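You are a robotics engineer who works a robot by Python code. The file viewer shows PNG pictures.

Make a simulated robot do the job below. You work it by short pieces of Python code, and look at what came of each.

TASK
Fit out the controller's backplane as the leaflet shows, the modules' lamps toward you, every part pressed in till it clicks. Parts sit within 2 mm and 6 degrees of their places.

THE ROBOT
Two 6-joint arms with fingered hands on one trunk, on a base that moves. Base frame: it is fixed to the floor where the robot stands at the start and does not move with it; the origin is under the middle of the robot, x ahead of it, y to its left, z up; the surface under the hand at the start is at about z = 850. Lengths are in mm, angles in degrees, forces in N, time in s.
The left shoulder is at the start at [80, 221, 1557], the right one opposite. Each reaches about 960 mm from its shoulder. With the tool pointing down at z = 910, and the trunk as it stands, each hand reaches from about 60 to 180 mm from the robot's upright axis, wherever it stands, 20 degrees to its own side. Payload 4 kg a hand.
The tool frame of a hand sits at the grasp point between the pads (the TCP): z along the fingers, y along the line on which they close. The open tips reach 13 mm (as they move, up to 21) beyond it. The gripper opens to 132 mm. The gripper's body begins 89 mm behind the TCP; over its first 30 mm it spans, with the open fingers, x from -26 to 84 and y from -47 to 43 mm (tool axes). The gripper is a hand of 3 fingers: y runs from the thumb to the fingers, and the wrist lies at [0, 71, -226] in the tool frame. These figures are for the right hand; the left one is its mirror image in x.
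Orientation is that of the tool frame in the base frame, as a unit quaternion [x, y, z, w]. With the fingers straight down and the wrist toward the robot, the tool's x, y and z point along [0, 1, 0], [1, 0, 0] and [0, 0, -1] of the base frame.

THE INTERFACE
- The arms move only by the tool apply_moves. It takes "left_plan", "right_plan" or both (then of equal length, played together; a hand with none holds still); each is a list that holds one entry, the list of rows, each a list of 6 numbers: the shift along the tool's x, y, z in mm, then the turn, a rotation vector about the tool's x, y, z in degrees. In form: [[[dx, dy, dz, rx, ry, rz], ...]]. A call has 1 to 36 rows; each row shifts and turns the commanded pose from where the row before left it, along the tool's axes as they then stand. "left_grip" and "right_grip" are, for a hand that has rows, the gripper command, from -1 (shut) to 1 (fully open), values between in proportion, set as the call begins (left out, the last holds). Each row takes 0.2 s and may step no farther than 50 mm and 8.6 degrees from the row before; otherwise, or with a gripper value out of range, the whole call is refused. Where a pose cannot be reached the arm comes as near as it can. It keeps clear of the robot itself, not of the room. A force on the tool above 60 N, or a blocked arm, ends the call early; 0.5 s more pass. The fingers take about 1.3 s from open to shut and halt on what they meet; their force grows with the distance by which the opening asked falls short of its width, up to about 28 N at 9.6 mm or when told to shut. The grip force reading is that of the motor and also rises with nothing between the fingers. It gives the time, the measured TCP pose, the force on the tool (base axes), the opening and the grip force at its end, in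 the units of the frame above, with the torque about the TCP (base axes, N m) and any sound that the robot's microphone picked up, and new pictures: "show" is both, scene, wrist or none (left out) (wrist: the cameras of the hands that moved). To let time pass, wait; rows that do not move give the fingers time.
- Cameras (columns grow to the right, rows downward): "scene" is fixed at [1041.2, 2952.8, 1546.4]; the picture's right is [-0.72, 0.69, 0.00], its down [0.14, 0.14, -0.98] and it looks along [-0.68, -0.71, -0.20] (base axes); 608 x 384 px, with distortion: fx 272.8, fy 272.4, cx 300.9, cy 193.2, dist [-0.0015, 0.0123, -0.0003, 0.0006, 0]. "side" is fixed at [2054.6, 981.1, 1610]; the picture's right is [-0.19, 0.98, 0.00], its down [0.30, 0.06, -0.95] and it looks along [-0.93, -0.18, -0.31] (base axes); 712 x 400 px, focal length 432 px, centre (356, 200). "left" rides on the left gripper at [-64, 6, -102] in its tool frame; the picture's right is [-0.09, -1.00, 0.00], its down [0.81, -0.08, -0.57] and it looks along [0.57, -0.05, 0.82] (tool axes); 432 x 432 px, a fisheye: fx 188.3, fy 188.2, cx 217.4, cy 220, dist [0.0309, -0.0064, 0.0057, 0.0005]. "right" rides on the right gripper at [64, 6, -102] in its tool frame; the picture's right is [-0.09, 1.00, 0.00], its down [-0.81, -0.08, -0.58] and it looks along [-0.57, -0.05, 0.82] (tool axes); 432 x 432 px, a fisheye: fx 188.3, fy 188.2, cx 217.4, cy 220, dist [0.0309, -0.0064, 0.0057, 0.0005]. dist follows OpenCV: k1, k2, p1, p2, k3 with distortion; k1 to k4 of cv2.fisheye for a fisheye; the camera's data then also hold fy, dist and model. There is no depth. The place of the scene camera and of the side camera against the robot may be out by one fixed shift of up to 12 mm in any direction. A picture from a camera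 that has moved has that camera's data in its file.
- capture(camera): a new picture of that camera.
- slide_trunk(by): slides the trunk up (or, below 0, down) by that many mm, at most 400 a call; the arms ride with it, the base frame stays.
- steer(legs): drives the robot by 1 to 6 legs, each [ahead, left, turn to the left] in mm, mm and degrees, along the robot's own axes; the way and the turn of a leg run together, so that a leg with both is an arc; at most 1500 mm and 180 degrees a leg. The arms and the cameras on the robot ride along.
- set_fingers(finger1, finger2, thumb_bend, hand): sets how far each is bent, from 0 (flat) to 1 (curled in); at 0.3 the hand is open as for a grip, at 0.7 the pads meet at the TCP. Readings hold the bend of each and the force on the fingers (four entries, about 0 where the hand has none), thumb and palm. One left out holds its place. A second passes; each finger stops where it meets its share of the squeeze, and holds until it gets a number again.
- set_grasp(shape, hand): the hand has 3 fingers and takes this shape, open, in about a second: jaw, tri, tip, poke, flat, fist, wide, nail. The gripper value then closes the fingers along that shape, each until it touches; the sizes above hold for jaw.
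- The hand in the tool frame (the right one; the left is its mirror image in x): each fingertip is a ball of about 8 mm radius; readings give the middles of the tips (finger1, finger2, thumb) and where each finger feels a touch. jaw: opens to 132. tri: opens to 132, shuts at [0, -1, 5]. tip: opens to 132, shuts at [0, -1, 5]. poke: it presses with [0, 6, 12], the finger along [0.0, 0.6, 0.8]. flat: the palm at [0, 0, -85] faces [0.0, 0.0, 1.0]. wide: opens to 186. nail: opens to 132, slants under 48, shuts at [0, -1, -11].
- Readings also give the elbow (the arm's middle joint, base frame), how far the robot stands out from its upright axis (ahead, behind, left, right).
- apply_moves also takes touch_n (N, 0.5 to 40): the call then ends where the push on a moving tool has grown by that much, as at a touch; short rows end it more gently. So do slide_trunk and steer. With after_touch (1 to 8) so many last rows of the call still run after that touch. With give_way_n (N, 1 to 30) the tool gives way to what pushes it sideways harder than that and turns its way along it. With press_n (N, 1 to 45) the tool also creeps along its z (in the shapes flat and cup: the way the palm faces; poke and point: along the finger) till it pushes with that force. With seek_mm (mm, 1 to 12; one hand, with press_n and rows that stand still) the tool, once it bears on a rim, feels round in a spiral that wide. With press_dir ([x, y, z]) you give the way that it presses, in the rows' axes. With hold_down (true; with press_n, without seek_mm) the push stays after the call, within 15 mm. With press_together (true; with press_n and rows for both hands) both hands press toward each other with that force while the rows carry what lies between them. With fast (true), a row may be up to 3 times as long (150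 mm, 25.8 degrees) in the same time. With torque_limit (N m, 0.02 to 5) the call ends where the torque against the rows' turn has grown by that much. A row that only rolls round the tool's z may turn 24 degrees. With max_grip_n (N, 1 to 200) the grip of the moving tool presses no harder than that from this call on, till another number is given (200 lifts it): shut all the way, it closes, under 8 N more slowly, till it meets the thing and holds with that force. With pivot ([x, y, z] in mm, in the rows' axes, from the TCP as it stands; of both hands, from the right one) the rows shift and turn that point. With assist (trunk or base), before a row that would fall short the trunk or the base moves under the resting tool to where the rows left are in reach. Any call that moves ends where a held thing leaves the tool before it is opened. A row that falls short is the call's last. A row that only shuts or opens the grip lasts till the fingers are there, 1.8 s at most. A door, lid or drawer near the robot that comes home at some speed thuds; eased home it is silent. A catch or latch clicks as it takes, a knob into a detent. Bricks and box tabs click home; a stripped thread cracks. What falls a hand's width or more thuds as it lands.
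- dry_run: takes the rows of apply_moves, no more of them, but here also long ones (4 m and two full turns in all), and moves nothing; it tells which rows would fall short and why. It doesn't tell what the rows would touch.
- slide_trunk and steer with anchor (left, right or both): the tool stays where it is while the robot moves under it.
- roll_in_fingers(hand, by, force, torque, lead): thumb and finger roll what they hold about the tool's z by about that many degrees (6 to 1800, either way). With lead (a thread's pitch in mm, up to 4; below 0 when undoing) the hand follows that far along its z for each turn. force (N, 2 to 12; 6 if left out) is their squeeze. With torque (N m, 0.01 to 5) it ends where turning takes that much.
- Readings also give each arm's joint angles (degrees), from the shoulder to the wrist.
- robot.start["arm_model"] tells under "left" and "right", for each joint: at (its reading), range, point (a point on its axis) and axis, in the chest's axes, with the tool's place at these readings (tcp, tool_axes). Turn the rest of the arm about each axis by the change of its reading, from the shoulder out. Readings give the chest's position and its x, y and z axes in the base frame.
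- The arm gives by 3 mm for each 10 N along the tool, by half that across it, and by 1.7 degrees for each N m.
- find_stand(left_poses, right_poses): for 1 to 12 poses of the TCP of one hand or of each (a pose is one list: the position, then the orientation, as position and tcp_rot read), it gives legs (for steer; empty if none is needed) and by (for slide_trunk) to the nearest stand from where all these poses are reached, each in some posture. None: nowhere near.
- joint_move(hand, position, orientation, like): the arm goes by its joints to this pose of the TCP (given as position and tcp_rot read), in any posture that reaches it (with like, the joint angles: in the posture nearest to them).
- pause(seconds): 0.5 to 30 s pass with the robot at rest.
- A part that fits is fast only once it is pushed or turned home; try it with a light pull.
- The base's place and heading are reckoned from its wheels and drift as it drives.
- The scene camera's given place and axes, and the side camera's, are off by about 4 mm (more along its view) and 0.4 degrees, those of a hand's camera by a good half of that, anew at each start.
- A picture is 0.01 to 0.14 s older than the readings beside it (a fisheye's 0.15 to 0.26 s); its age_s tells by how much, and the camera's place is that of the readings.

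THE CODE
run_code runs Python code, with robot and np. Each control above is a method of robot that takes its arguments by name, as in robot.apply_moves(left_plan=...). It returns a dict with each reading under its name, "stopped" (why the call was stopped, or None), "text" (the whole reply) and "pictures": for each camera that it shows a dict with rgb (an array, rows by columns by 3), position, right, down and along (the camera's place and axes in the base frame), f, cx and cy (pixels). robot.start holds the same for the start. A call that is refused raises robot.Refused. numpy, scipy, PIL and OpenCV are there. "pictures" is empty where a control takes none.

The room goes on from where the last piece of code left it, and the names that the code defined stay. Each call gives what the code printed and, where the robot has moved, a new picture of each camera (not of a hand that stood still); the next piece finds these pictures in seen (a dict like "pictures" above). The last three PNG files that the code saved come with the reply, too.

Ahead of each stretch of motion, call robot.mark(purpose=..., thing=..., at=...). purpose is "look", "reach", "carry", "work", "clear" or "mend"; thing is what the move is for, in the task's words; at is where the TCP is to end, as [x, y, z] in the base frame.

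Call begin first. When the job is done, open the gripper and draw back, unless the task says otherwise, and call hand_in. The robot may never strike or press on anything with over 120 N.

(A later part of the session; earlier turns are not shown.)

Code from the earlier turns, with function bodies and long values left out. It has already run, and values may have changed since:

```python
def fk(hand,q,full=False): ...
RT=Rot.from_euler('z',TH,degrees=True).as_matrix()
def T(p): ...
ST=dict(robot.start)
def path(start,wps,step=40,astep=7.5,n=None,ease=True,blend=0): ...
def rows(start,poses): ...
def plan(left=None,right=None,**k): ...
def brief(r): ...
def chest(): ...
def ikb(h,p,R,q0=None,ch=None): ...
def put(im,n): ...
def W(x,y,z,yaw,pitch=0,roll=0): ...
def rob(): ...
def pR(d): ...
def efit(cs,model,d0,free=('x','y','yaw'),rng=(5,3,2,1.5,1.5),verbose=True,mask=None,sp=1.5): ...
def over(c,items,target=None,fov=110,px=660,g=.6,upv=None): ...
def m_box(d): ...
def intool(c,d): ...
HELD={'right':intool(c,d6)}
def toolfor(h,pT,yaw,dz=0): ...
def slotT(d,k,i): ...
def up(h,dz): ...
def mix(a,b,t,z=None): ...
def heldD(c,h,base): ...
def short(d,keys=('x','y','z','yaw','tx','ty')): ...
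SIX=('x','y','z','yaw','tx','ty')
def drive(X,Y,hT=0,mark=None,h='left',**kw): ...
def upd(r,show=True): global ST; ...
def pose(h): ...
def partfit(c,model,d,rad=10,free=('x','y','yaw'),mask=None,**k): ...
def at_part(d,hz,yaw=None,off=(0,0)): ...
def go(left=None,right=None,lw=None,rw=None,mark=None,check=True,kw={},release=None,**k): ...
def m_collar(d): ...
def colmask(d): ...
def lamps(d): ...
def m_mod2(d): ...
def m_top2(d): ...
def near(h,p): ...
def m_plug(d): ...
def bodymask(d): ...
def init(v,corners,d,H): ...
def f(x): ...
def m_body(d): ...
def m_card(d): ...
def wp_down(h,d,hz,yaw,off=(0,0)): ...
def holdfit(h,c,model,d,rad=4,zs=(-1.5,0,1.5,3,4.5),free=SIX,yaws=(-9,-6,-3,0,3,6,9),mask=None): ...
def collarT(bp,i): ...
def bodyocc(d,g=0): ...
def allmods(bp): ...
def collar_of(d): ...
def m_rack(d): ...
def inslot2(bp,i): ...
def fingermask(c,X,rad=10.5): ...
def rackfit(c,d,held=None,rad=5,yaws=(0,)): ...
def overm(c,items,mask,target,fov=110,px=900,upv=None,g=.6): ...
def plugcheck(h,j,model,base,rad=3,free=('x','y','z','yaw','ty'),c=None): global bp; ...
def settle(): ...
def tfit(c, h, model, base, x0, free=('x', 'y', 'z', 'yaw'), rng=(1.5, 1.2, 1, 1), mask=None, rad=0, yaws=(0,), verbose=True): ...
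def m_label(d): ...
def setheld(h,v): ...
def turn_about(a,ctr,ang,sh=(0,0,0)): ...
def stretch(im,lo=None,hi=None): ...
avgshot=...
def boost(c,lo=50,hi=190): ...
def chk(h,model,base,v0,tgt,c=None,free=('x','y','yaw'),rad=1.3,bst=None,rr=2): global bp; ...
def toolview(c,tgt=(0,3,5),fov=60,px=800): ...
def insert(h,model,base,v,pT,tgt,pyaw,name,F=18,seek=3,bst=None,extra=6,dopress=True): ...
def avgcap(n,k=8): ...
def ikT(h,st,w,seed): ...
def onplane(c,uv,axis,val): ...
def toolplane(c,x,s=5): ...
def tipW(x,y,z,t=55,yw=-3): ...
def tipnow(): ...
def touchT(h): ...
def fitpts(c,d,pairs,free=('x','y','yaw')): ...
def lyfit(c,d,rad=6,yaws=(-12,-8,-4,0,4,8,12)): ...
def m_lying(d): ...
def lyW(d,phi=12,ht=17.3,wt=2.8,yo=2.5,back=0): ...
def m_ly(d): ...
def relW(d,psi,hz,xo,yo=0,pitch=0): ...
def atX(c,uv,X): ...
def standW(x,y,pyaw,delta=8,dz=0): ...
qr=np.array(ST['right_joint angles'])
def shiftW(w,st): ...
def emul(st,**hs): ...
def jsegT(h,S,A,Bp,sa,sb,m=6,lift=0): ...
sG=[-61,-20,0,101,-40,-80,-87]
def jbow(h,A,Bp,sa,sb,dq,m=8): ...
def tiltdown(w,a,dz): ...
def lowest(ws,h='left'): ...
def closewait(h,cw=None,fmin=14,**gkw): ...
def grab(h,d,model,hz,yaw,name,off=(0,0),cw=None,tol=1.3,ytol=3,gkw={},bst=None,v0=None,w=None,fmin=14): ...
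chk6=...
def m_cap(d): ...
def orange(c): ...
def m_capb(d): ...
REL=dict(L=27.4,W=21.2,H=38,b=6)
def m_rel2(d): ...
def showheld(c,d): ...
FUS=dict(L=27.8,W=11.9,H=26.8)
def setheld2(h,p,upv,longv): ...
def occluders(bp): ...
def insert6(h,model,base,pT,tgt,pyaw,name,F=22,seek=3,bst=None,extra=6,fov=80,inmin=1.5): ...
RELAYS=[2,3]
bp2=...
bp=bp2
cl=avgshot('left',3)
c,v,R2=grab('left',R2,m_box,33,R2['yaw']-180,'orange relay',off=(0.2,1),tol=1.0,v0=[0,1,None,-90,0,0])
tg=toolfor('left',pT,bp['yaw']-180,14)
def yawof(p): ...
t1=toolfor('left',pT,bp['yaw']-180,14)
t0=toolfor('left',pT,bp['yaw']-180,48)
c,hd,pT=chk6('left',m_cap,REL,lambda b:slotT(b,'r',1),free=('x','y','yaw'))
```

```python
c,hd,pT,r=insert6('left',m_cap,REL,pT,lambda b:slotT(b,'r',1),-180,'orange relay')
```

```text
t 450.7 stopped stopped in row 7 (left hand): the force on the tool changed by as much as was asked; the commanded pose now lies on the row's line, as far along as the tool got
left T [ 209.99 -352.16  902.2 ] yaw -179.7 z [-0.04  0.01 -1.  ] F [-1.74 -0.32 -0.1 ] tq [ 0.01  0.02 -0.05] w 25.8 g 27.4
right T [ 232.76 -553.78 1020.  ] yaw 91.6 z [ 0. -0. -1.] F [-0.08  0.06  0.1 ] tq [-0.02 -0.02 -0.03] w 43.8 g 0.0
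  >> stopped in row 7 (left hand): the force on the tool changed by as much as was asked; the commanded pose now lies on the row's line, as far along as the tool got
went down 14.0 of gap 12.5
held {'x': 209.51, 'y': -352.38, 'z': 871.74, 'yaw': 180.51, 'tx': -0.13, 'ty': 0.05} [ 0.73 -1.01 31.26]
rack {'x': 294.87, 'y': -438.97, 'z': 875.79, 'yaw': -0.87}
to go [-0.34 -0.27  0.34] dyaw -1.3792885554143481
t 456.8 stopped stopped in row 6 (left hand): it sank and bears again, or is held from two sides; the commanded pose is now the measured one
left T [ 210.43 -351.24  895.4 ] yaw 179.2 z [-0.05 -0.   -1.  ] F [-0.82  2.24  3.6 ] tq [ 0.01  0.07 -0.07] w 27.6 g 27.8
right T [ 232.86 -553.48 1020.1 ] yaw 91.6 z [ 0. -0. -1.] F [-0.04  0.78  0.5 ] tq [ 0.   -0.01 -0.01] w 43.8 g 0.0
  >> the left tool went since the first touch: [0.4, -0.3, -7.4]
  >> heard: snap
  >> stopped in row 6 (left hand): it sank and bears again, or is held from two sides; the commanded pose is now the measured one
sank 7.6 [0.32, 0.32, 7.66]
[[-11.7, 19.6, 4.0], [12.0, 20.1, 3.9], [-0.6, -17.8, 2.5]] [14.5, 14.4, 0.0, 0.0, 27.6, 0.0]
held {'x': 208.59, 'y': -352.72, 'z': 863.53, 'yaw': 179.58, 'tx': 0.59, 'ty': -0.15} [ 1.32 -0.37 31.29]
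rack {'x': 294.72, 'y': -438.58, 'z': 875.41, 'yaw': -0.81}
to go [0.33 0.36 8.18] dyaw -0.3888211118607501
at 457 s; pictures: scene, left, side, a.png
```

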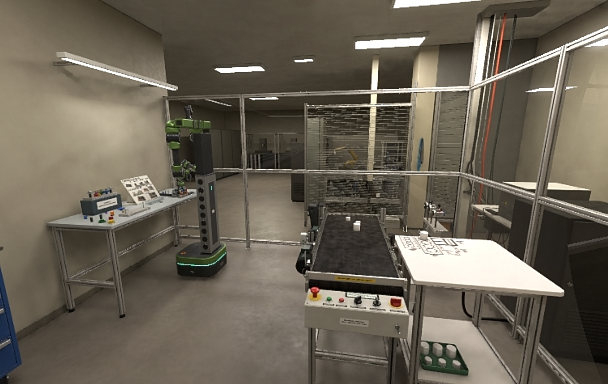

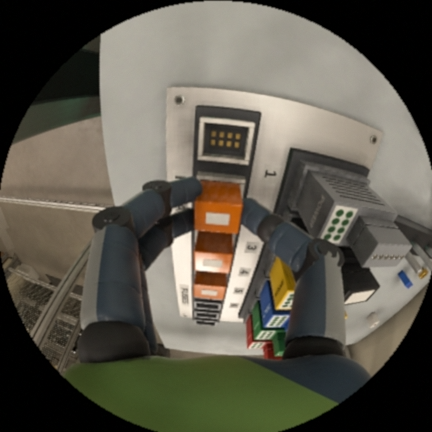

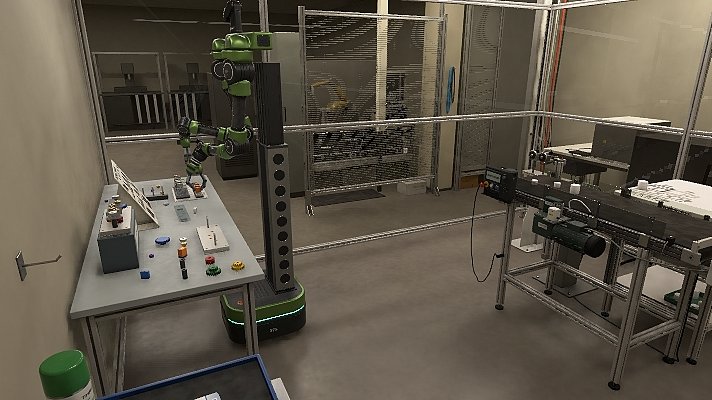

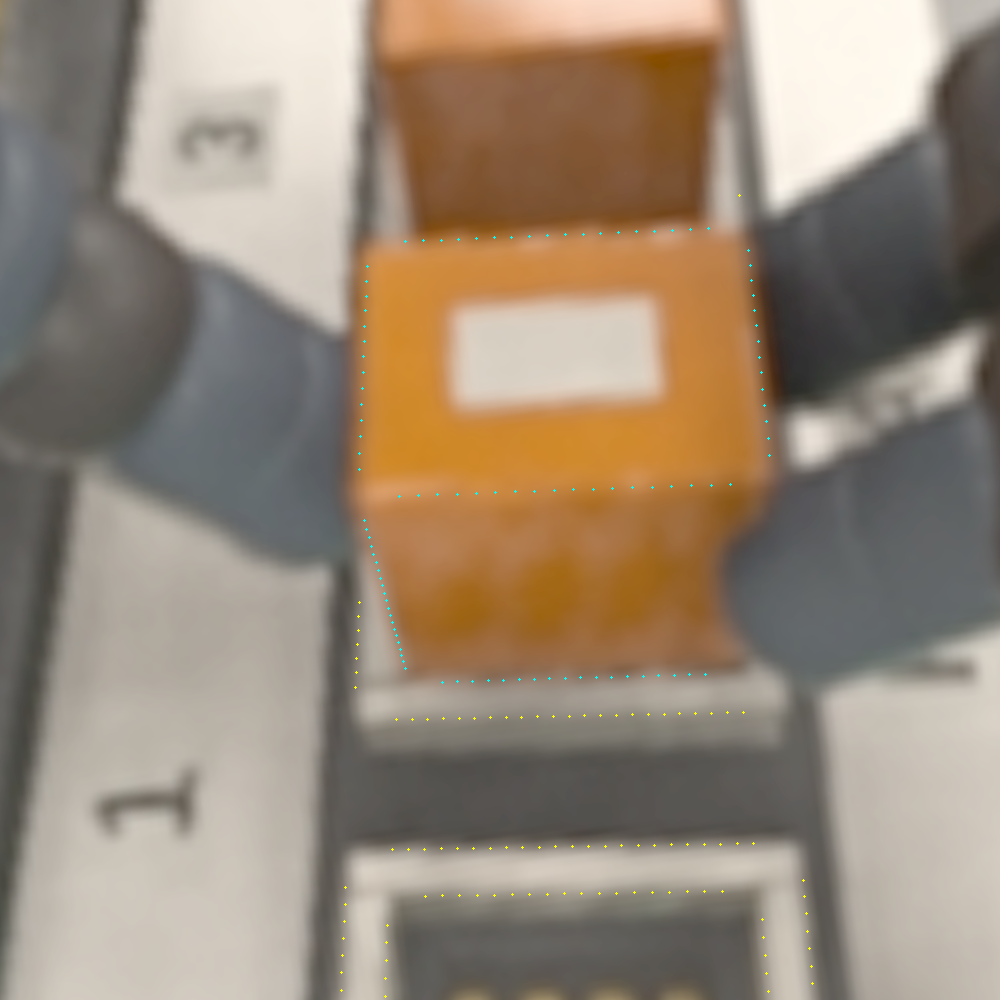

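```python
RELAYS[:]=[1,2,3]
print([ (k,ST[k]) for k in ST if 'stand' in k]);print(ST['right_fingertips'])
def Wr(x,y,z,yaw,**k):
    r0=rob();return W(r0[0]+x,r0[1]+y,z,yaw,**k)
st=(150,420)
for seq in [dict(left=[W(385,487,1000,-130),W(385,487,883,-130),W(385,487,980,-130)],right=[W(475,152,1030,90)]),
            dict(left=[W(385,487,1000,-130),W(420,700,1030,-105),W(400,850,1030,-95),W(400,850,1030,-95),W(400,850,1030,-95)],right=[W(475,152,1030,90),W(460,350,1030,110),W(465,560,1010,135),W(525,634,960,149),W(525,634,876,149)])]:
    print(emul(st,**seq))
```

```text
[('stands out', [367.0, 290.0, 313.0, 428.0])]
[[11.9, 30.0, 4.6], [-12.2, 30.2, 5.1], [0.0, -31.5, 4.0]]
every row is in reach
left hand would fall short: row 3, 4 (row 3: the arm would meet the robot's body; short by 92.0 mm and 6.0 degrees; another posture of the arm reaches the last pose; with assist the robot looks for a place from which the rows are in reach)
right hand would fall short: row 2, 3, 4 (row 2: joint 5 at its end (1 is at the shoulder)
at 457 s; pictures: scene, side
```

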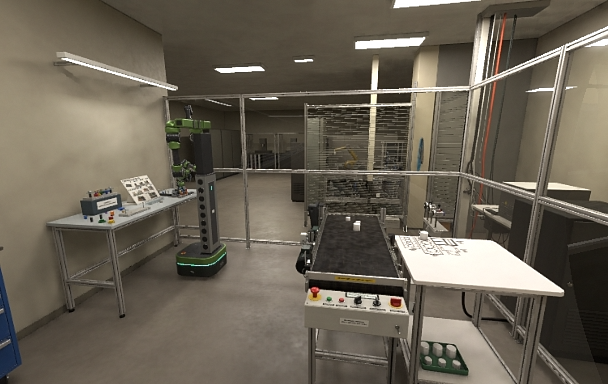

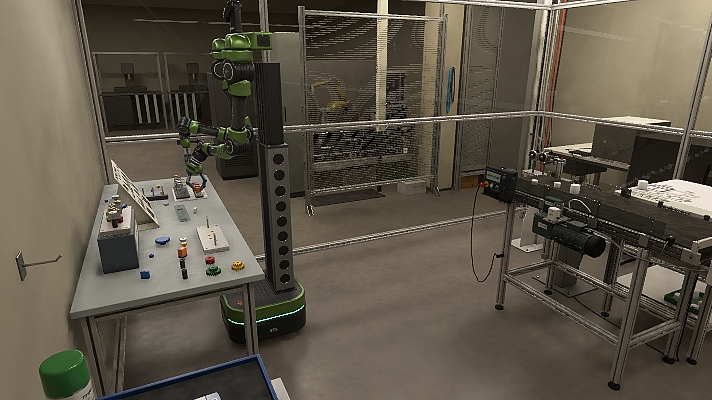

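```python
print([ (j['range']) for j in robot.start['arm_model']['right']['joints']] if 'joints' in robot.start['arm_model']['right'] else robot.start['arm_model']['right'])
print([k for k in ST]);print(ST.get('right joints'),ST.get('left joints'))
def emulf(st,**hs):
    pl={};n=max(len(w) for w in hs.values())
    for h,w in hs.items():
        w=[shiftW(x,st) for x in w];w=w+[w[-1]]*(n-len(w));pl[h+'_plan']=[rows(pose(h),w)]
    return robot.dry_run(**pl)['text'].split('\nleft fingertips')[0].split('\nright fingertips')[0][:900]
```

```text
{'at': [-12.68, 38.05, 0.0, 38.75, 8.98, -115.7, 13.71], 'range': [[-107.0, 107.0], [-66.0, 124.0], [0.0, 0.0], [2.0, 147.0], [-164.0, 164.0], [-115.0, 115.0], [-172.0, 172.0]], 'point': [[74.2, -221.4, 103.9], [74.5, -221.3, 0.3], [142.5, -206.1, -88.0], [330.1, -164.0, -270.6], [425.9, -142.5, -332.2], [647.0, -92.8, -384.5], [602.3, -92.7, -438.4]], 'axis': [[0.0035, 0.0003, -1.0], [0.2195, -0.9756, 0.0005], [0.0, 0.0, 0.0], [0.2195, -0.9756, 0.0005], [0.9507, 0.2137, -0.2248], [0.1826, -0.9714, -0.1516], [-0.6383, 0.0001, -0.7698]], 'slides': [False, False, False, False, False, False, False], 'tcp': [577.6, -92.7, -610.5], 'tool_axes': [[-0.0001, 1.0, 0.0003], [1.0, 0.0001, 0.0058], [0.0058, 0.0003, -1.0]]}
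['stopped', 'text', 'clock', 'left_position', 'left_tcp_rot', 'left_force', 'left_wrist_torque', 'left_grip_width', 'left_gripper_force', 'left_shape', 'left_bend', 'left_finger forces', 'left_fingertips', 'left_joint angles', 'left_elbow', 'right_position', 'right_tcp_rot', 'right_force', 'right_wrist_torque', 'right_grip_width', 'right_gripper_force', 'right_shape', 'right_bend', 'right_finger forces', 'right_fingertips', 'right_joint angles', 'right_elbow', 'trunk travel left (down, up)', 'robot x, y, heading', 'stands out', 'chest position', 'chest axes', 'pictures', 'arm_model', "left joints allow a turn about the tool's z of", "right joints allow a turn about the tool's z of", 'left_mean force', 'right_mean force', 'right_touch', 'stopped in row 5 (right hand)', 'heard', 'left_touch', 'stopped in row 5 (left hand)', 'stopped in row 6 (right hand)', 'stopped in row 7 (right hand)', 'stopped in row 4 (right hand)', 'the right tool went since the first touch', 'stopped in row 8 (right hand)', 'stopped in row 6 (left hand)', 'the left tool went since the first touch', 'stopped in row 7 (left hand)', 'stopped in row 4 (left hand)']
None None
at 457 s; pictures: none, as the robot has not moved
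```

```python
print(ST['right_joint angles'],ST['left_joint angles'],qr,sG)
S=(150,420,1557)
q=ST['right_joint angles']
for w in [W(475,152,1030,90),W(460,350,1030,110),W(460,350,1030,130),W(465,560,1010,135),W(465,560,1010,150),W(525,634,960,149),W(525,634,876,149),W(525,634,876,149,pitch=8),W(525,634,876,165),W(525,634,876,181)]:
    q2,e=ikT('right',S,w,q);print(T(w[0]),round(yawof(w)),np.round(q2),np.round(e,1))
print()
for w in [W(385,487,883,-130),W(420,700,1030,-105),W(450,800,1030,-95),W(450,850,1030,-80),W(450,850,1030,-60),W(480,850,1030,-90)]:
    q2,e=ikT('left',S,w,ST['left_joint angles']);print(T(w[0]),round(yawof(w)),np.round(q2),np.round(e,1))
```

```text
[15.7, -20.8, 0.0, 126.1, -38.0, -90.7, -113.1] [-67.8, 4.5, 0.0, 81.4, -35.7, -72.8, -105.9] [  -4.3  -19.2    0.   127.1  -42.6 -108.4  -97. ] [-61, -20, 0, 101, -40, -80, -87]
[ 475.  152. 1030.] 90 [  -5.  -19.    0.  126.  -42. -107.  -97.] 0.0
[ 460.  350. 1030.] 110 [ -44.  -13.    0.  120.  -41. -116.  -82.] 19.0
[ 460.  350. 1030.] 130 [ -47.  -15.    0.  123.  -42. -109.  -96.] 0.0
[ 465.  560. 1010.] 135 [ -65.   11.    0.   91.  -41. -113.  -83.] 0.0
[ 465.  560. 1010.] 150 [ -66.    9.    0.   95.  -41. -104.  -94.] 0.0
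[525. 634. 960.] 149 [-63.  24.   0.  65. -40. -92. -86.] 0.0
[525. 634. 876.] 149 [-63.  30.   0.  41. -41. -78. -74.] 0.0
[525. 634. 876.] 149 [-66.  27.   0.  43. -48. -79. -68.] 0.0
[525. 634. 876.] 165 [-63.  25.   0.  49. -42. -70. -89.] 0.0
[525. 634. 876.] -179 [ -62.   21.    0.   56.  -40.  -61. -104.] 0.0

[385. 487. 883.] -130 [-61. -21.   0. 103. -37. -97. -68.] 0.0
[ 420.  700. 1030.] -105 [  -3.  -32.    0.  134.  -39.  -92. -107.] 0.0
[ 450.  800. 1030.] -95 [  22.  -22.    0.  128.  -35.  -86. -121.] 0.0
[ 450.  850. 1030.] -80 [  31.  -15.    0.  123.  -37.  -91. -117.] 0.0
[ 450.  850. 1030.] -60 [  30.  -11.    0.  120.  -42. -104. -102.] 0.0
[ 480.  850. 1030.] -90 [  29.  -13.    0.  121.  -34.  -87. -124.] 0.0
at 457 s; pictures: none, as the robot has not moved
```

```python
st=(150,420)
for side in [W(470,900,1020,-75),W(480,860,1020,-85),W(450,940,1020,-70)]:
    seq=dict(left=[W(385,487,1000,-130),W(385,487,883,-130),W(385,487,980,-130),W(440,700,1020,-105),side,side,side,side],
         right=[W(475,152,1030,100)]*3+[W(440,330,1020,130),W(450,520,1000,145),W(510,625,950,149),W(525,634,930,149),W(525,634,876,149)])
    print(emulf(st,**seq))
```

```text
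every row is in reach
every row is in reach
every row is in reach
at 457 s; pictures: scene, side
```

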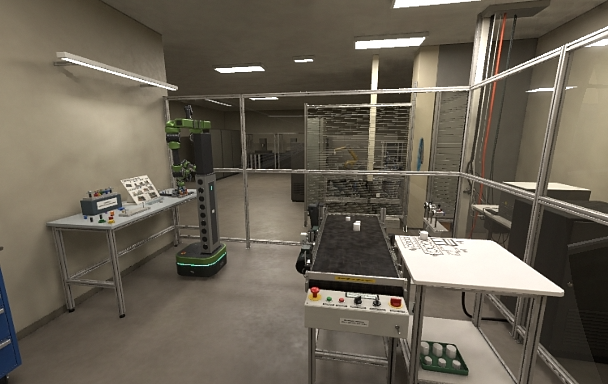

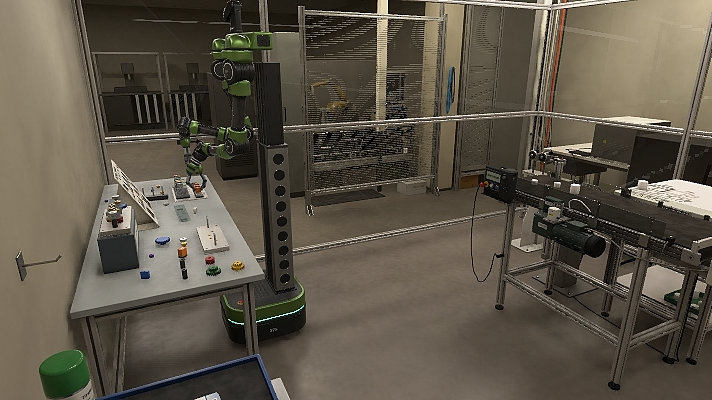

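```python
a=up('left',45)
r=go(left=[up('left',.1),up('left',.2),a,Wr(240,60,985,-132)],lw=44,mark=('clear','orange relay'),release='left',blend=.4,check=True) if False else None
pl=plan(left=[a,Wr(240,60,985,-132)],blend=.4);print(len(pl['left_plan'][0]),np.round(pl['left_plan'][0][:4],1))
r=go(left=[a,Wr(240,60,985,-132)],lw=44,mark=('clear','orange relay'),release='left',blend=.3,step=30)
if r and not r['stopped']:
    drive(148,398,0,mark=('reach','orange relay'))
    settle();c=avgshot('left')
    R3=dict(REL,x=385,y=487,z=850,yaw=50,tx=0,ty=0)
    put(over(c,[(m_cap,R3)],fov=50),'a.png')
```

```text
9 [[  0.1   0.9 -19.1   0.   -0.    0. ]
 [-10.4   4.1 -27.6   0.1   0.   -2.3]
 [-31.6   7.2  -6.8   0.4   0.1  -7.2]
 [-32.6   3.2  -6.5   0.4   0.1  -7.2]]
t 459.9 stopped None
left T [ 156.28 -134.15  987.2 ] yaw -132.2 z [ 0.   -0.01 -1.  ] F [-0.5 -0.5 -0.9] tq [-0.    0.03  0.02] w 44.4 g 0.0
right T [ 231.3  -553.56 1020.3 ] yaw 91.6 z [-0.   -0.01 -1.  ] F [ 0.56 -0.42  0.7 ] tq [ 0.   -0.01 -0.02] w 43.8 g 0.0
t 463.6 stopped None
left T [389.2  457.16 988.3 ] yaw -131.3 z [ 0.  0. -1.] F [ 0.54  0.72 -0.6 ] tq [0.03 0.01 0.01] w 44.4 g 0.0
right T [ 471.13   39.81 1020.  ] yaw 92.4 z [ 0. -0. -1.] F [ 0.34 -0.88 -0.3 ] tq [ 0.03 -0.01  0.02] w 43.8 g 0.1
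robot [150.97 398.46   0.4 ]
at 464 s; pictures: scene, right, left, side, a.png
```

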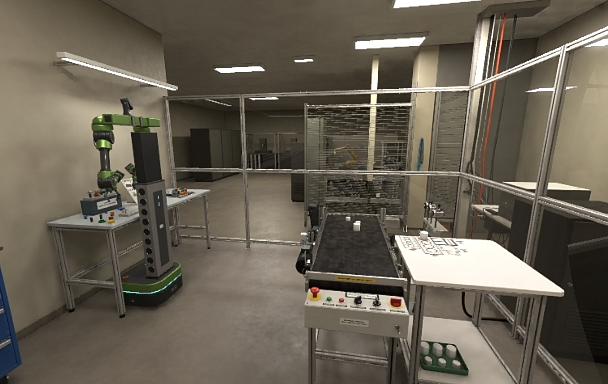

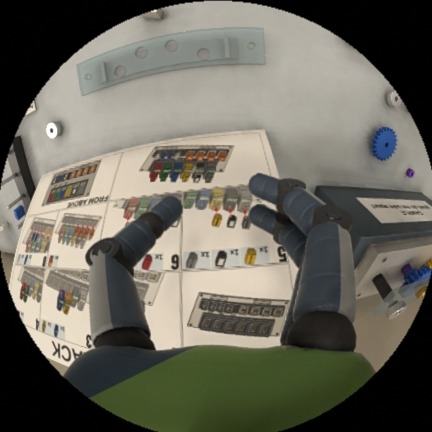

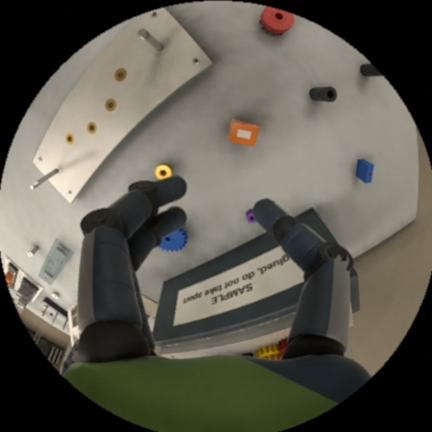

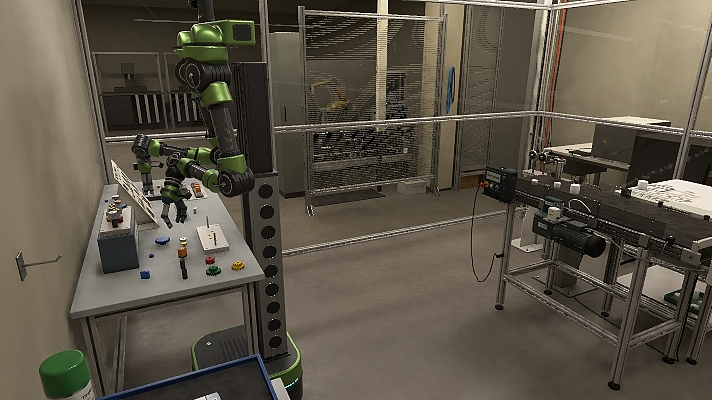

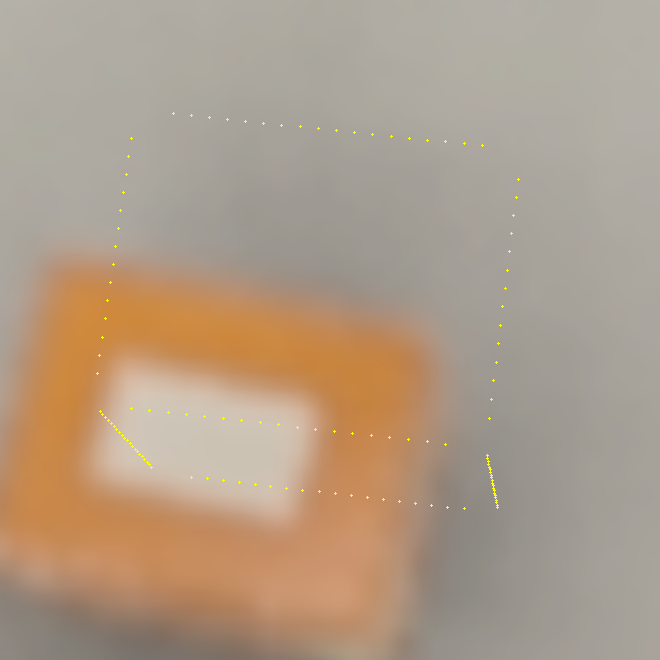

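```python
R3=partfit(c,m_cap,R3,18,yaws=(-12,-6,0,6))
print(FUS)
FB2=dict(FUS,x=525,y=634,z=850,yaw=-15,tx=0,ty=0)
FB2=partfit(c,m_box,FB2,22,yaws=(-12,-6,0,6,12))
from PIL import Image
put(np.hstack([over(c,[(m_cap,R3)],fov=70),over(c,[(m_box,FB2)],fov=70)]),'a.png')
```

```text
fit {'x': 378.91, 'y': 499.29, 'z': 850.0, 'yaw': 43.48, 'tx': 0.0, 'ty': 0.0}
{'L': 27.8, 'W': 11.9, 'H': 26.8}
fit {'x': 520.14, 'y': 633.47, 'z': 850.0, 'yaw': -25.38, 'tx': 0.0, 'ty': 0.0}
at 464 s; pictures: a.png
```

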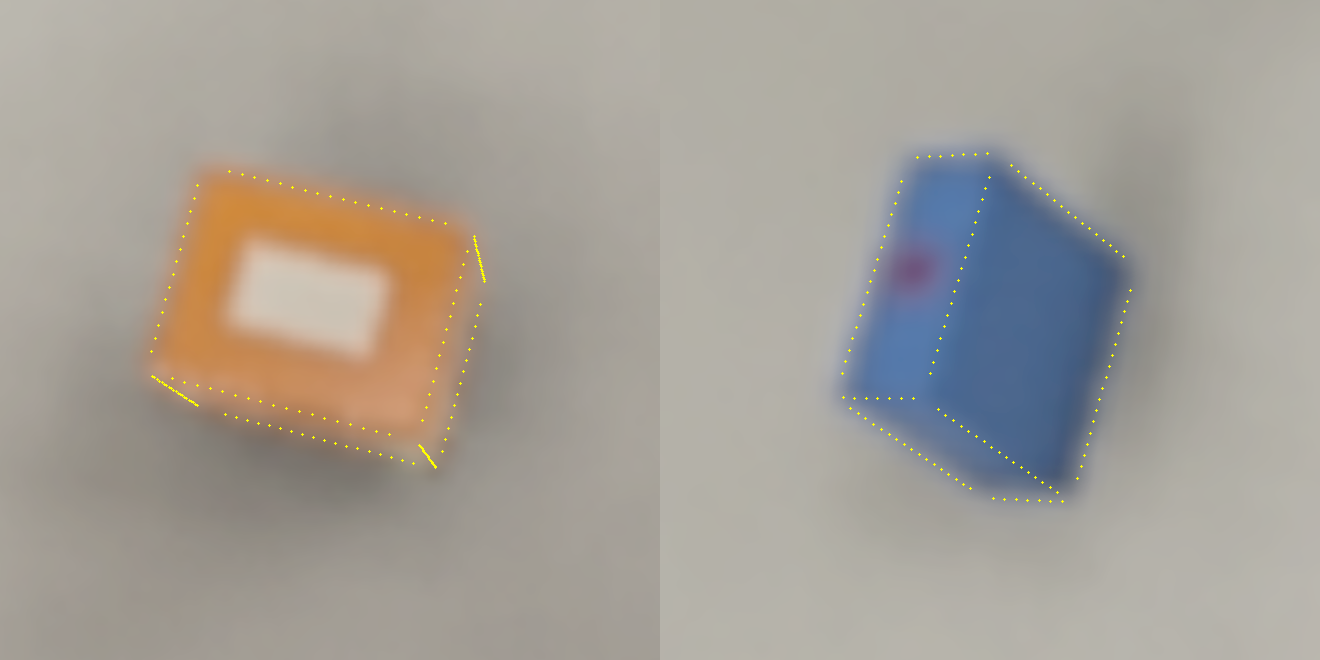

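```python
tg=at_part(R3,33,R3['yaw']-180)
r=go(left=[mix(pose('left'),tg,1,915)],lw=46,mark=('reach','orange relay'))
if r:
    settle();c=avgshot('left');R3=partfit(c,m_cap,R3,4,yaws=(-3,0,3))
    c,v,R3=grab('left',R3,m_cap,33,R3['yaw']-180,'orange relay')
```

```text
t 465.4 stopped None
left T [380.25 499.94 916.4 ] yaw -136.2 z [-0.  0. -1.] F [ 0.3  0.4 -0.1] tq [0.01 0.01 0.02] w 46.8 g 0.0
right T [ 469.89   42.99 1022.1 ] yaw 92.4 z [ 0. -0. -1.] F [ 0.34 -0.38  0.1 ] tq [-0.01  0.02  0.01] w 43.8 g 0.0
fit {'x': 378.87, 'y': 499.96, 'z': 850.0, 'yaw': 44.8, 'tx': 0.0, 'ty': 0.0}
t 467.8 stopped None
left T [377.71 500.22 882.6 ] yaw -135.9 z [-0. -0. -1.] F [-0.32 -1.26 -0.3 ] tq [-0.02  0.02  0.  ] w 46.8 g 0.1
right T [ 469.91   42.85 1022.1 ] yaw 92.4 z [ 0. -0. -1.] F [ 0.46 -0.72  0.5 ] tq [ 0.01  0.01 -0.01] w 43.8 g 0.0
fit {'x': 378.35, 'y': 500.53, 'z': 850.0, 'yaw': 43.22, 'tx': 0.0, 'ty': 0.0}
before closing [-0.06 -0.98 32.77]
t 469.9 stopped None
left T [377.77 500.3  882.5 ] yaw -135.9 z [-0. -0. -1.] F [-0.36  0.02 -0.8 ] tq [-0.02  0.01  0.02] w 26.8 g 28.2
right T [ 469.97   42.93 1022.1 ] yaw 92.4 z [ 0. -0. -1.] F [-0.4  0.3 -0.3] tq [ 0.01 -0.01 -0.01] w 43.8 g 0.0
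[[-11.8, 18.0, 4.6], [11.2, 20.0, 5.2], [-0.2, -20.7, 1.4]] [12.6, 12.0, 0.0, 0.1, 24.7, 0.0] [[-10.8, 13.1, 3.9], [11.8, 14.4, 4.6], [1.1, -13.9, 2.5]]
[[-11.8, 18.0, 4.6], [11.2, 20.0, 5.2], [-0.2, -20.7, 1.4]] [13.0, 12.0, 0.1, 0.0, 25.0, 0.0] [[-11.1, 13.1, 4.6], [10.8, 14.2, 3.6], [-0.4, -13.4, 2.0]]
in tool [ -0.9   -0.59  30.77 -93.23   0.     0.  ] {}
at 471 s; pictures: scene, left, side, a.png
```

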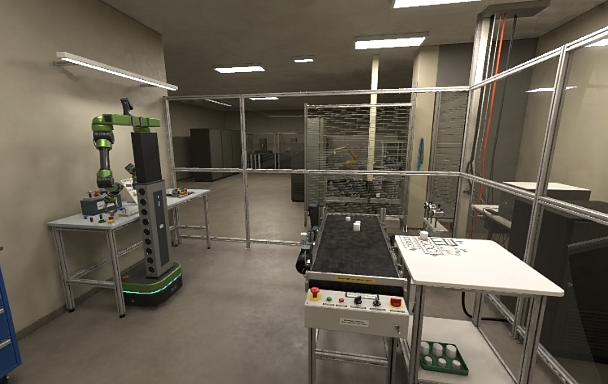

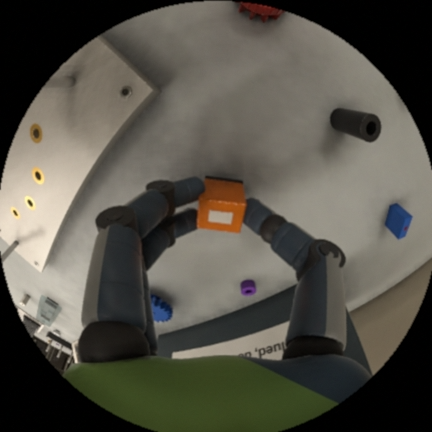

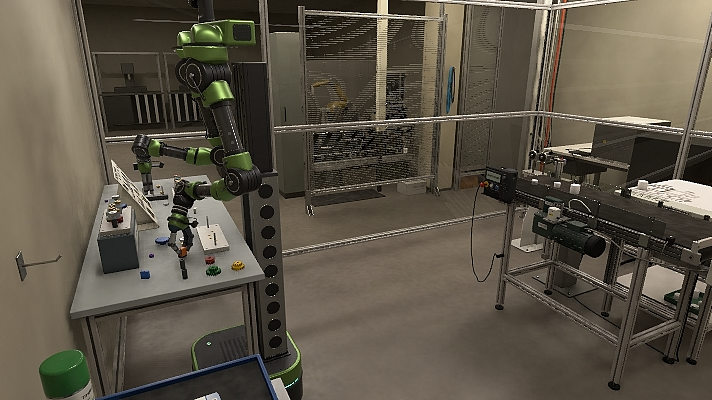

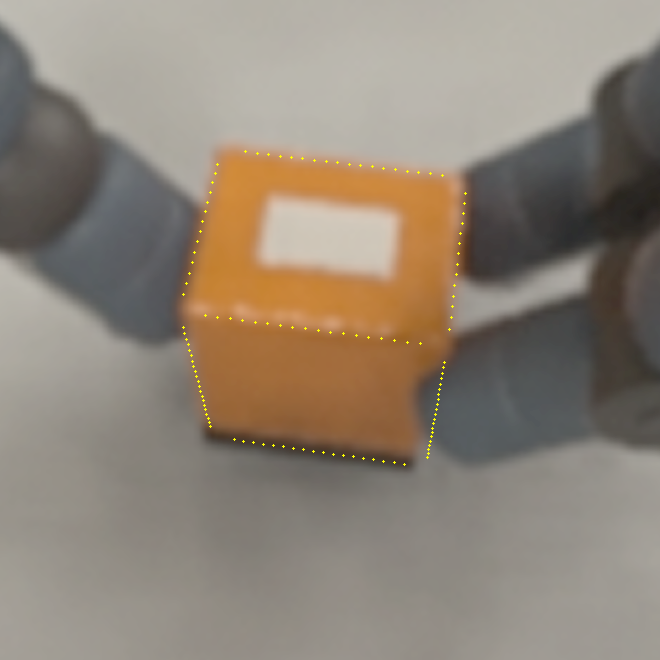

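```python
c=avgshot('left',4)
v,hh,cu,dd=tfit(c,'left',m_cap,REL,[-0.9,-0.6,31,-93,0,0],free=SIX);print(hh[0],hh[1].round(3))
FB2=partfit(c,m_box,FB2,4,yaws=(-4,0,4))
```

```text
in tool [ -2.42  -1.12  30.06 -91.95  -1.71   1.12] {}
[-2.42 -1.12 30.06] [[-0.03  1.    0.03]
 [ 1.    0.03  0.02]
 [ 0.02  0.03 -1.  ]]
fit {'x': 521.25, 'y': 634.54, 'z': 850.0, 'yaw': -23.2, 'tx': 0.0, 'ty': 0.0}
at 471 s; pictures: none, as the robot has not moved
```

```python
HELD['left']=hh
side=W(470,880,1020,-78)
fy=FB2['yaw']+180-16.5
g0=at_part(FB2,62,fy,off=(6,0.5))
RW=[W(455,130,1025,105),W(440,330,1020,128),W(455,530,1000,138),W(505,625,950,fy),g0]
LW=[up('left',90),W(420,640,1010,-112),side,side,side]
cc,CC=chest();q=ST['right_joint angles']
for w in RW+[at_part(FB2,26,fy,off=(6,.5))]:
    q,e=ikb('right',*w,q0=q);pts=fk('right',q,True)[2];print(np.round(q),round(e,1),[T(cc+CC@p).round().tolist() for p in pts[3:]])
q=ST['left_joint angles']
for w in LW[:3]:
    q,e=ikb('left',*w,q0=q);pts=fk('left',q,True)[2];print(np.round(q),round(e,1),[T(cc+CC@p).round().tolist() for p in pts[3:]])
pl=plan(left=LW[:3],right=RW,blend=.6)
PL=path(pose('left'),LW[:3],n=len(pl['left_plan'][0]),blend=.6);PR=path(pose('right'),RW,n=len(pl['left_plan'][0]),blend=.6)
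for a,b in zip(PL,PR): print(T(a[0]).round(),T(b[0]).round(),round(yawof(b)))
print(robot.dry_run(**pl)['text'][:300])
```

```text
[  -5.  -26.    0.  130.  -40.  -95. -106.] 0.0 [[97.0, 162.0, 1205.0], [212.0, 175.0, 1195.0], [437.0, 198.0, 1251.0], [448.0, 155.0, 1197.0]]
[ -51.  -17.    0.  123.  -42. -111.  -90.] 0.0 [[185.0, 120.0, 1188.0], [257.0, 211.0, 1182.0], [396.0, 386.0, 1246.0], [424.0, 350.0, 1192.0]]
[ -66.    9.    0.   93.  -41. -111.  -83.] 0.0 [[267.0, 263.0, 1193.0], [312.0, 368.0, 1178.0], [402.0, 577.0, 1226.0], [436.0, 547.0, 1172.0]]
[-65.  27.   0.  59. -38. -96. -75.] 0.0 [[312.0, 362.0, 1241.0], [356.0, 458.0, 1194.0], [451.0, 670.0, 1176.0], [485.0, 641.0, 1122.0]]
[-64.  35.   0.  38. -38. -86. -68.] 0.0 [[335.0, 398.0, 1273.0], [375.0, 483.0, 1205.0], [471.0, 684.0, 1138.0], [506.0, 655.0, 1084.0]]
[-64.  45.   0.  12. -40. -73. -58.] 2.9 [[355.0, 440.0, 1320.0], [386.0, 505.0, 1229.0], [470.0, 681.0, 1103.0], [505.0, 653.0, 1050.0]]
[ -59.  -29.    0.  123.  -40. -102.  -83.] 0.0 [[149.0, 744.0, 1211.0], [207.0, 649.0, 1181.0], [327.0, 450.0, 1198.0], [360.0, 482.0, 1145.0]]
[ -15.  -33.    0.  131.  -40.  -92. -101.] 0.0 [[61.0, 661.0, 1222.0], [171.0, 632.0, 1201.0], [394.0, 574.0, 1236.0], [410.0, 616.0, 1182.0]]
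[  36.   -8.    0.  115.  -36.  -88. -120.] 0.0 [[213.0, 609.0, 1182.0], [306.0, 678.0, 1177.0], [485.0, 811.0, 1246.0], [475.0, 855.0, 1192.0]]
[378. 500. 897.] [ 467.   62. 1023.] 95
[378. 500. 926.] [ 460.  100. 1024.] 101
[378. 500. 954.] [ 455.  138. 1025.] 106
[381. 512. 973.] [ 452.  176. 1024.] 110
[389. 536. 982.] [ 449.  215. 1023.] 115
[397. 562. 989.] [ 446.  253. 1022.] 119
[405. 589. 996.] [ 443.  291. 1021.] 124
[ 413.  615. 1003.] [ 441.  330. 1020.] 128
[ 420.  642. 1009.] [ 443.  368. 1016.] 130
[ 426.  670. 1011.] [ 446.  406. 1012.] 132
[ 432.  698. 1012.] [ 449.  444. 1009.] 134
[ 438.  726. 1014.] [ 451.  482. 1005.] 136
[ 444.  754. 1015.] [ 455.  520. 1000.] 138
[ 450.  782. 1016.] [467. 553. 988.] 139
[ 455.  810. 1017.] [484. 584. 971.] 139
[ 461.  838. 1018.] [500. 614. 954.] 140
[ 467.  866. 1019.] [517. 633. 928.] 140
[ 470.  880. 1020.] [525. 639. 912.] 140
every row is in reach
left fingertips at the last pose, as now bent (base frame): [[964.0, 148.0, 1015.0], [982.0, 131.0, 1015.0], [998.0, 169.0, 1017.0]]
right fingertips at the last pose, as now bent (base frame): [[815.0, -7.0, 906.0], [839.0, -9.0, 906.0], [824.0, -69.0, 907.0]]
at 471 s; pictures: scene, side
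```

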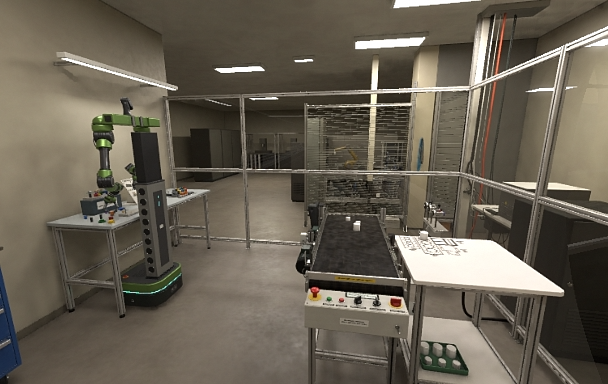

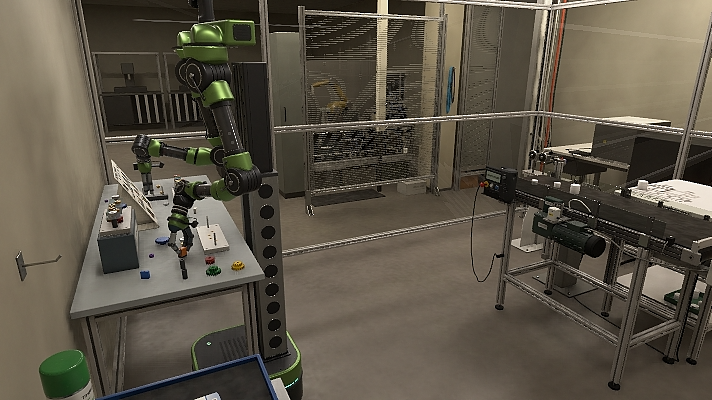

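```python
print(T(cc),ST['trunk travel left (down, up)'])
need={'Lr0':('left',[W(209,-314,895,-181),W(209,-314,945,-181)]),
 'LFW1':('left',[W(267,-40,876,-96.5),W(267,-40,940,-96.5)]),
 'Lf0':('left',[W(209,-479,890,-164.5),W(209,-479,945,-164.5)]),
 'Rf3':('right',[W(209,-563,890,162.5),W(209,-563,945,162.5)]),
 'Rf1':('right',[W(209,-507,890,162.5),W(209,-507,945,162.5)]),
 'RFB1':('right',[W(550,-467,876,138),W(550,-467,975,138)]),
 'RFW2':('right',[W(586,-620,876,81),W(586,-620,975,81)])}
seedL=[-40,-10,0,110,-38,-85,-100];seedR=[-20,-5,0,105,-38,-85,-105]
for S in [(-60,-430,1557),(-60,-430,1500),(-30,-430,1500),(-30,-400,1500),(0,-430,1557),(0,-400,1520),(-60,-400,1470)]:
    print(S)
    for k,(h,ws) in need.items():
        o=[]
        for w in ws:
            q,e=ikT(h,S,w,seedL if h=='left' else seedR);o.append(str(np.round(q)[[0,1,3,4,5,6]].astype(int))+' %.0f'%e)
        print('  ',k,*o)
```

```text
[ 152.06  396.91 1557.8 ] [-810.0, 30.0]
(-60, -430, 1557)
   Lr0 [ -40  -32  112  -31  -51 -127] 0 [ -40  -34  121  -29  -58 -132] 0
   LFW1 [  22  -17   98  -38  -66 -108] 0 [  22  -18  110  -36  -74 -114] 0
   Lf0 [-67  -9  95 -40 -81 -93] 0 [-67 -10 105 -39 -88 -99] 0
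   Rf3 [ -41  -31  110  -38  -62 -108] 0 [ -41  -33  121  -36  -69 -114] 0
   Rf1 [ -53  -25  107  -40  -71 -100] 0 [ -53  -27  117  -38  -78 -106] 0
   RFB1 [-26  31  38 -43 -60 -93] 0 [ -26   25   66  -38  -77 -108] 0
   RFW2 [-10  46  12 -39 -75 -55] 21 [-10  37  46 -38 -96 -71] 0
(-60, -430, 1500)
   Lr0 [ -40  -34  122  -28  -59 -132] 0 [ -40  -35  131  -26  -66 -136] 0
   LFW1 [  22  -18  109  -36  -73 -114] 0 [  22  -18  120  -35  -82 -120] 0
   Lf0 [-67 -10 105 -39 -89 -99] 0 [ -67  -10  114  -40  -96 -105] 0
   Rf3 [ -41  -33  121  -36  -69 -114] 0 [ -41  -34  131  -34  -76 -119] 0
   Rf1 [ -53  -27  118  -38  -78 -106] 0 [ -53  -27  127  -37  -85 -112] 0
   RFB1 [ -26   26   57  -39  -70 -103] 0 [ -26   25   76  -37  -84 -114] 0
   RFW2 [-10  42  29 -37 -87 -64] 0 [ -10   35   59  -39 -105  -78] 0
(-30, -430, 1500)
   Lr0 [ -48  -38  124  -32  -61 -123] 0 [ -48  -39  133  -30  -68 -128] 0
   LFW1 [  25  -22  112  -36  -71 -115] 0 [  25  -22  123  -34  -79 -121] 0
   Lf0 [-72 -12 107 -40 -92 -95] 0 [ -72  -11  115  -40  -99 -101] 0
   Rf3 [ -49  -37  123  -38  -72 -106] 0 [ -49  -38  132  -37  -79 -112] 0
   Rf1 [ -60  -29  119  -39  -82 -100] 0 [ -60  -30  128  -39  -89 -105] 0
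   RFB1 [ -27   21   65  -39  -74 -104] 0 [ -27   20   82  -37  -87 -114] 0
   RFW2 [-10  32  47 -37 -94 -68] 0 [ -10   29   68  -40 -108  -80] 0
(-30, -400, 1500)
   Lr0 [ -55  -34  122  -34  -67 -118] 0 [ -55  -35  131  -33  -73 -123] 0
   LFW1 [  18  -24  113  -37  -74 -109] 0 [  18  -24  124  -36  -83 -115] 0
   Lf0 [-73  -8 102 -40 -93 -94] 0 [ -73   -7  111  -41 -100 -100] 0
   Rf3 [ -40  -40  124  -37  -65 -113] 0 [ -40  -41  134  -35  -72 -118] 0
   Rf1 [ -55  -33  121  -39  -77 -102] 0 [ -55  -34  131  -38  -84 -108] 0
   RFB1 [ -24   18   68  -38  -73 -107] 0 [ -24   18   85  -36  -86 -117] 0
   RFW2 [ -7  31  49 -38 -92 -71] 0 [  -7   28   70  -40 -107  -83] 0
(0, -430, 1557)
   Lr0 [ -59  -38  114  -39  -59 -106] 0 [ -59  -40  124  -37  -65 -112] 0
   LFW1 [  28  -25  104  -38  -60 -111] 0 [  28  -27  116  -35  -68 -118] 0
   Lf0 [-77 -12  97 -40 -88 -85] 0 [-77 -13 107 -40 -95 -91] 0
   Rf3 [-59 -37 113 -41 -71 -91] 0 [-59 -39 123 -40 -77 -97] 0
   Rf1 [-68 -30 110 -40 -80 -87] 0 [-68 -31 120 -40 -86 -92] 0
   RFB1 [-29  19  58 -41 -68 -96] 0 [ -29   16   80  -38  -82 -108] 0
   RFW2 [-11  30  39 -37 -87 -62] 0 [ -11   24   67  -38 -104  -75] 0
(0, -400, 1520)
   Lr0 [ -65  -36  120  -38  -69 -107] 0 [ -65  -37  129  -37  -75 -112] 0
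   LFW1 [  21  -28  112  -38  -69 -108] 0 [  21  -29  124  -36  -77 -115] 0
   Lf0 [-78  -9 100 -40 -94 -88] 0 [ -78   -9  109  -41 -101  -94] 0
   Rf3 [ -50  -43  121  -40  -68 -100] 0 [ -50  -45  132  -38  -74 -105] 0
   Rf1 [-64 -35 119 -40 -80 -92] 0 [-64 -37 129 -39 -86 -98] 0
   RFB1 [ -26   14   71  -39  -72 -105] 0 [ -26   14   88  -36  -86 -115] 0
   RFW2 [ -8  26  54 -38 -93 -71] 0 [  -8   23   75  -40 -107  -82] 0
(-60, -400, 1470)
   Lr0 [ -47  -31  126  -30  -68 -129] 0 [ -47  -31  134  -29  -75 -133] 0
   LFW1 [  16  -20  115  -37  -80 -111] 0 [  16  -19  125  -37  -89 -118] 0
   Lf0 [ -69   -6  106  -40  -94 -101] 0 [ -69   -5  114  -40 -101 -107] 0
   Rf3 [ -32  -37  128  -32  -66 -124] 0 [ -32  -37  137  -31  -74 -129] 0
   Rf1 [ -47  -31  125  -36  -77 -113] 0 [ -47  -30  134  -36  -85 -118] 0
   RFB1 [ -23   23   67  -37  -74 -110] 0 [ -23   23   83  -36  -87 -120] 0
   RFW2 [ -7  37  44 -38 -93 -72] 0 [  -7   34   65  -40 -107  -84] 0
at 471 s; pictures: none, as the robot has not moved
```

```python
g0=at_part(FB2,62+45,fy,off=(6,0.5))
RW=[W(455,130,1025,105),W(440,330,1020,128),W(455,530,1005,138),W(495,615,975,fy),g0]
LW=[up('left',90),W(420,640,1020,-112),W(470,880,1045,-78)]
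r=go(left=LW,right=RW,rw=46,mark=('reach','blue fuse','right'),blend=.6)
if r and not r['stopped']:
    robot.mark(purpose='reach',thing='blue fuse',at=[float(v) for v in g0[0]-[0,0,45]])
    r=upd(robot.slide_trunk(by=-45),False);brief(r);print(r['chest position'])
    settle();c=avgshot('right');FB2=partfit(c,m_box,FB2,6,yaws=(-4,0,4));print(intool(c,FB2))
    put(over(c,[(m_box,FB2)],fov=70),'a.png')
    print(ST['left_fingertips'],ST['left_finger forces'],ST['right_fingertips'],ST['right_bend'])
```

```text
t 475.4 stopped None
left T [ 467.62  881.67 1043.2 ] yaw -77.7 z [ 0.   -0.01 -1.  ] F [ 0.12 -0.84  0.4 ] tq [ 0.02  0.01 -0.01] w 26.6 g 28.1
right T [525.52 637.04 956.3 ] yaw 140.3 z [ 0. -0. -1.] F [-0.26  0.32  0.3 ] tq [ 0.01  0.01 -0.01] w 45.4 g 0.0
t 476.4 stopped None
left T [468.89 880.85 998.8 ] yaw -77.7 z [ 0.   -0.01 -1.  ] F [0.22 0.96 0.  ] tq [-0.02  0.   -0.01] w 26.6 g 28.1
right T [524.64 637.2  911.3 ] yaw 140.3 z [ 0. -0. -1.] F [ 0.18 -0.26  0.3 ] tq [-0.01 -0.01  0.  ] w 45.4 g 0.1
[412.8, 117.4, 1513.1]
fit {'x': 519.63, 'y': 632.8, 'z': 850.0, 'yaw': -24.83, 'tx': 0.0, 'ty': 0.0}
(array([ 5.93,  2.05, 61.08]), array([[-0.26, -0.97, -0.  ],
       [-0.97,  0.26, -0.  ],
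       [ 0.  , -0.  , -1.  ]]))
[[-12.1, 17.5, 3.6], [11.4, 18.0, 4.1], [0.3, -21.3, 2.9]] [12.7, 11.7, 0.0, 0.0, 24.3, 0.0] [[11.8, 30.6, 4.0], [-12.3, 30.7, 5.5], [-0.5, -31.9, 4.1]] [0.56, 0.56, 0.56]
at 477 s; pictures: scene, right, left, side, a.png
```

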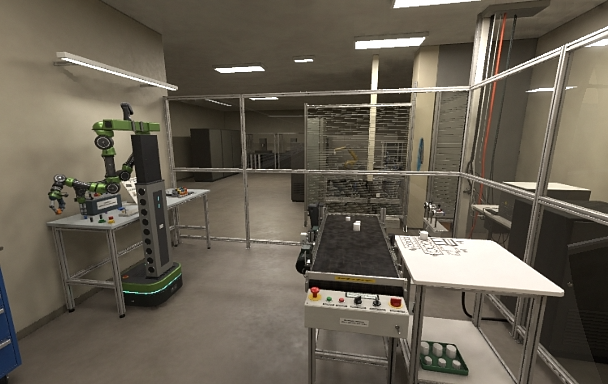

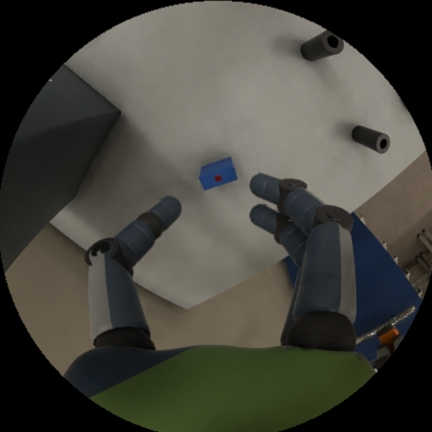

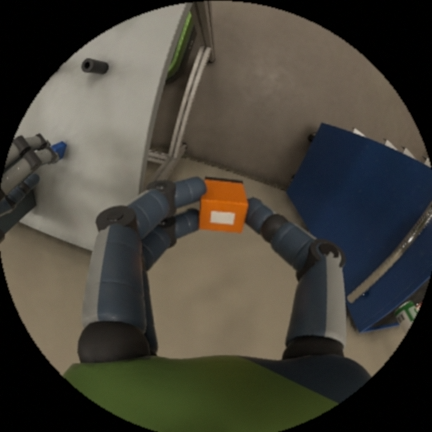

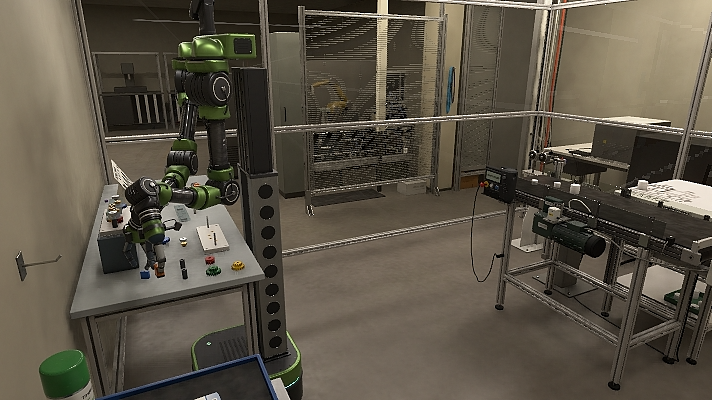

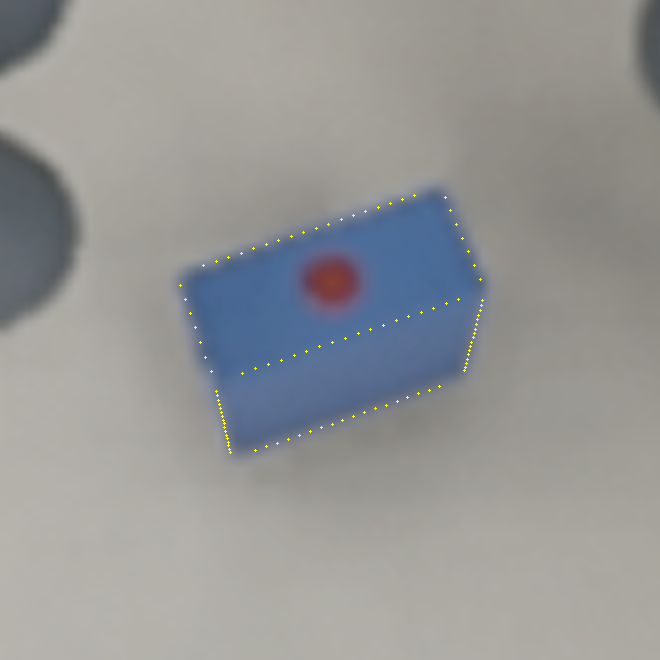

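```python
fy=FB2['yaw']+180-16.5
off=(5.8,0.3)
tg=at_part(FB2,24,fy,off)
r=go(right=[tg],mark=('reach','blue fuse'),step=10,kw=dict(touch_n=5))
settle();c=avgshot('right');FB2=partfit(c,m_box,FB2,3,yaws=(0,),st=1);o=intool(c,FB2);print(o,ST['right_fingertips'])
put(over(c,[(m_box,FB2)],fov=90),'a.png')
```

```text
t 479.1 stopped None
left T [468.59 881.45 997.3 ] yaw -77.7 z [ 0.   -0.01 -1.  ] F [-0.66 -0.38  0.4 ] tq [ 0.   -0.03  0.03] w 26.6 g 27.9
right T [523.02 637.54 872.  ] yaw 138.8 z [-0.  0. -1.] F [ 0.56 -0.42  0.1 ] tq [-0.    0.01  0.  ] w 45.4 g 0.1
fit {'x': 520.13, 'y': 633.24, 'z': 850.0, 'yaw': -25.12, 'tx': 0.0, 'ty': 0.0}
(array([ 5.26, -0.24, 22.33]), array([[-0.28, -0.96, -0.  ],
       [-0.96,  0.28,  0.  ],
       [-0.  ,  0.  , -1.  ]])) [[11.8, 30.6, 4.0], [-12.3, 30.7, 5.5], [-0.5, -31.9, 4.1]]
at 480 s; pictures: scene, right, side, a.png
```

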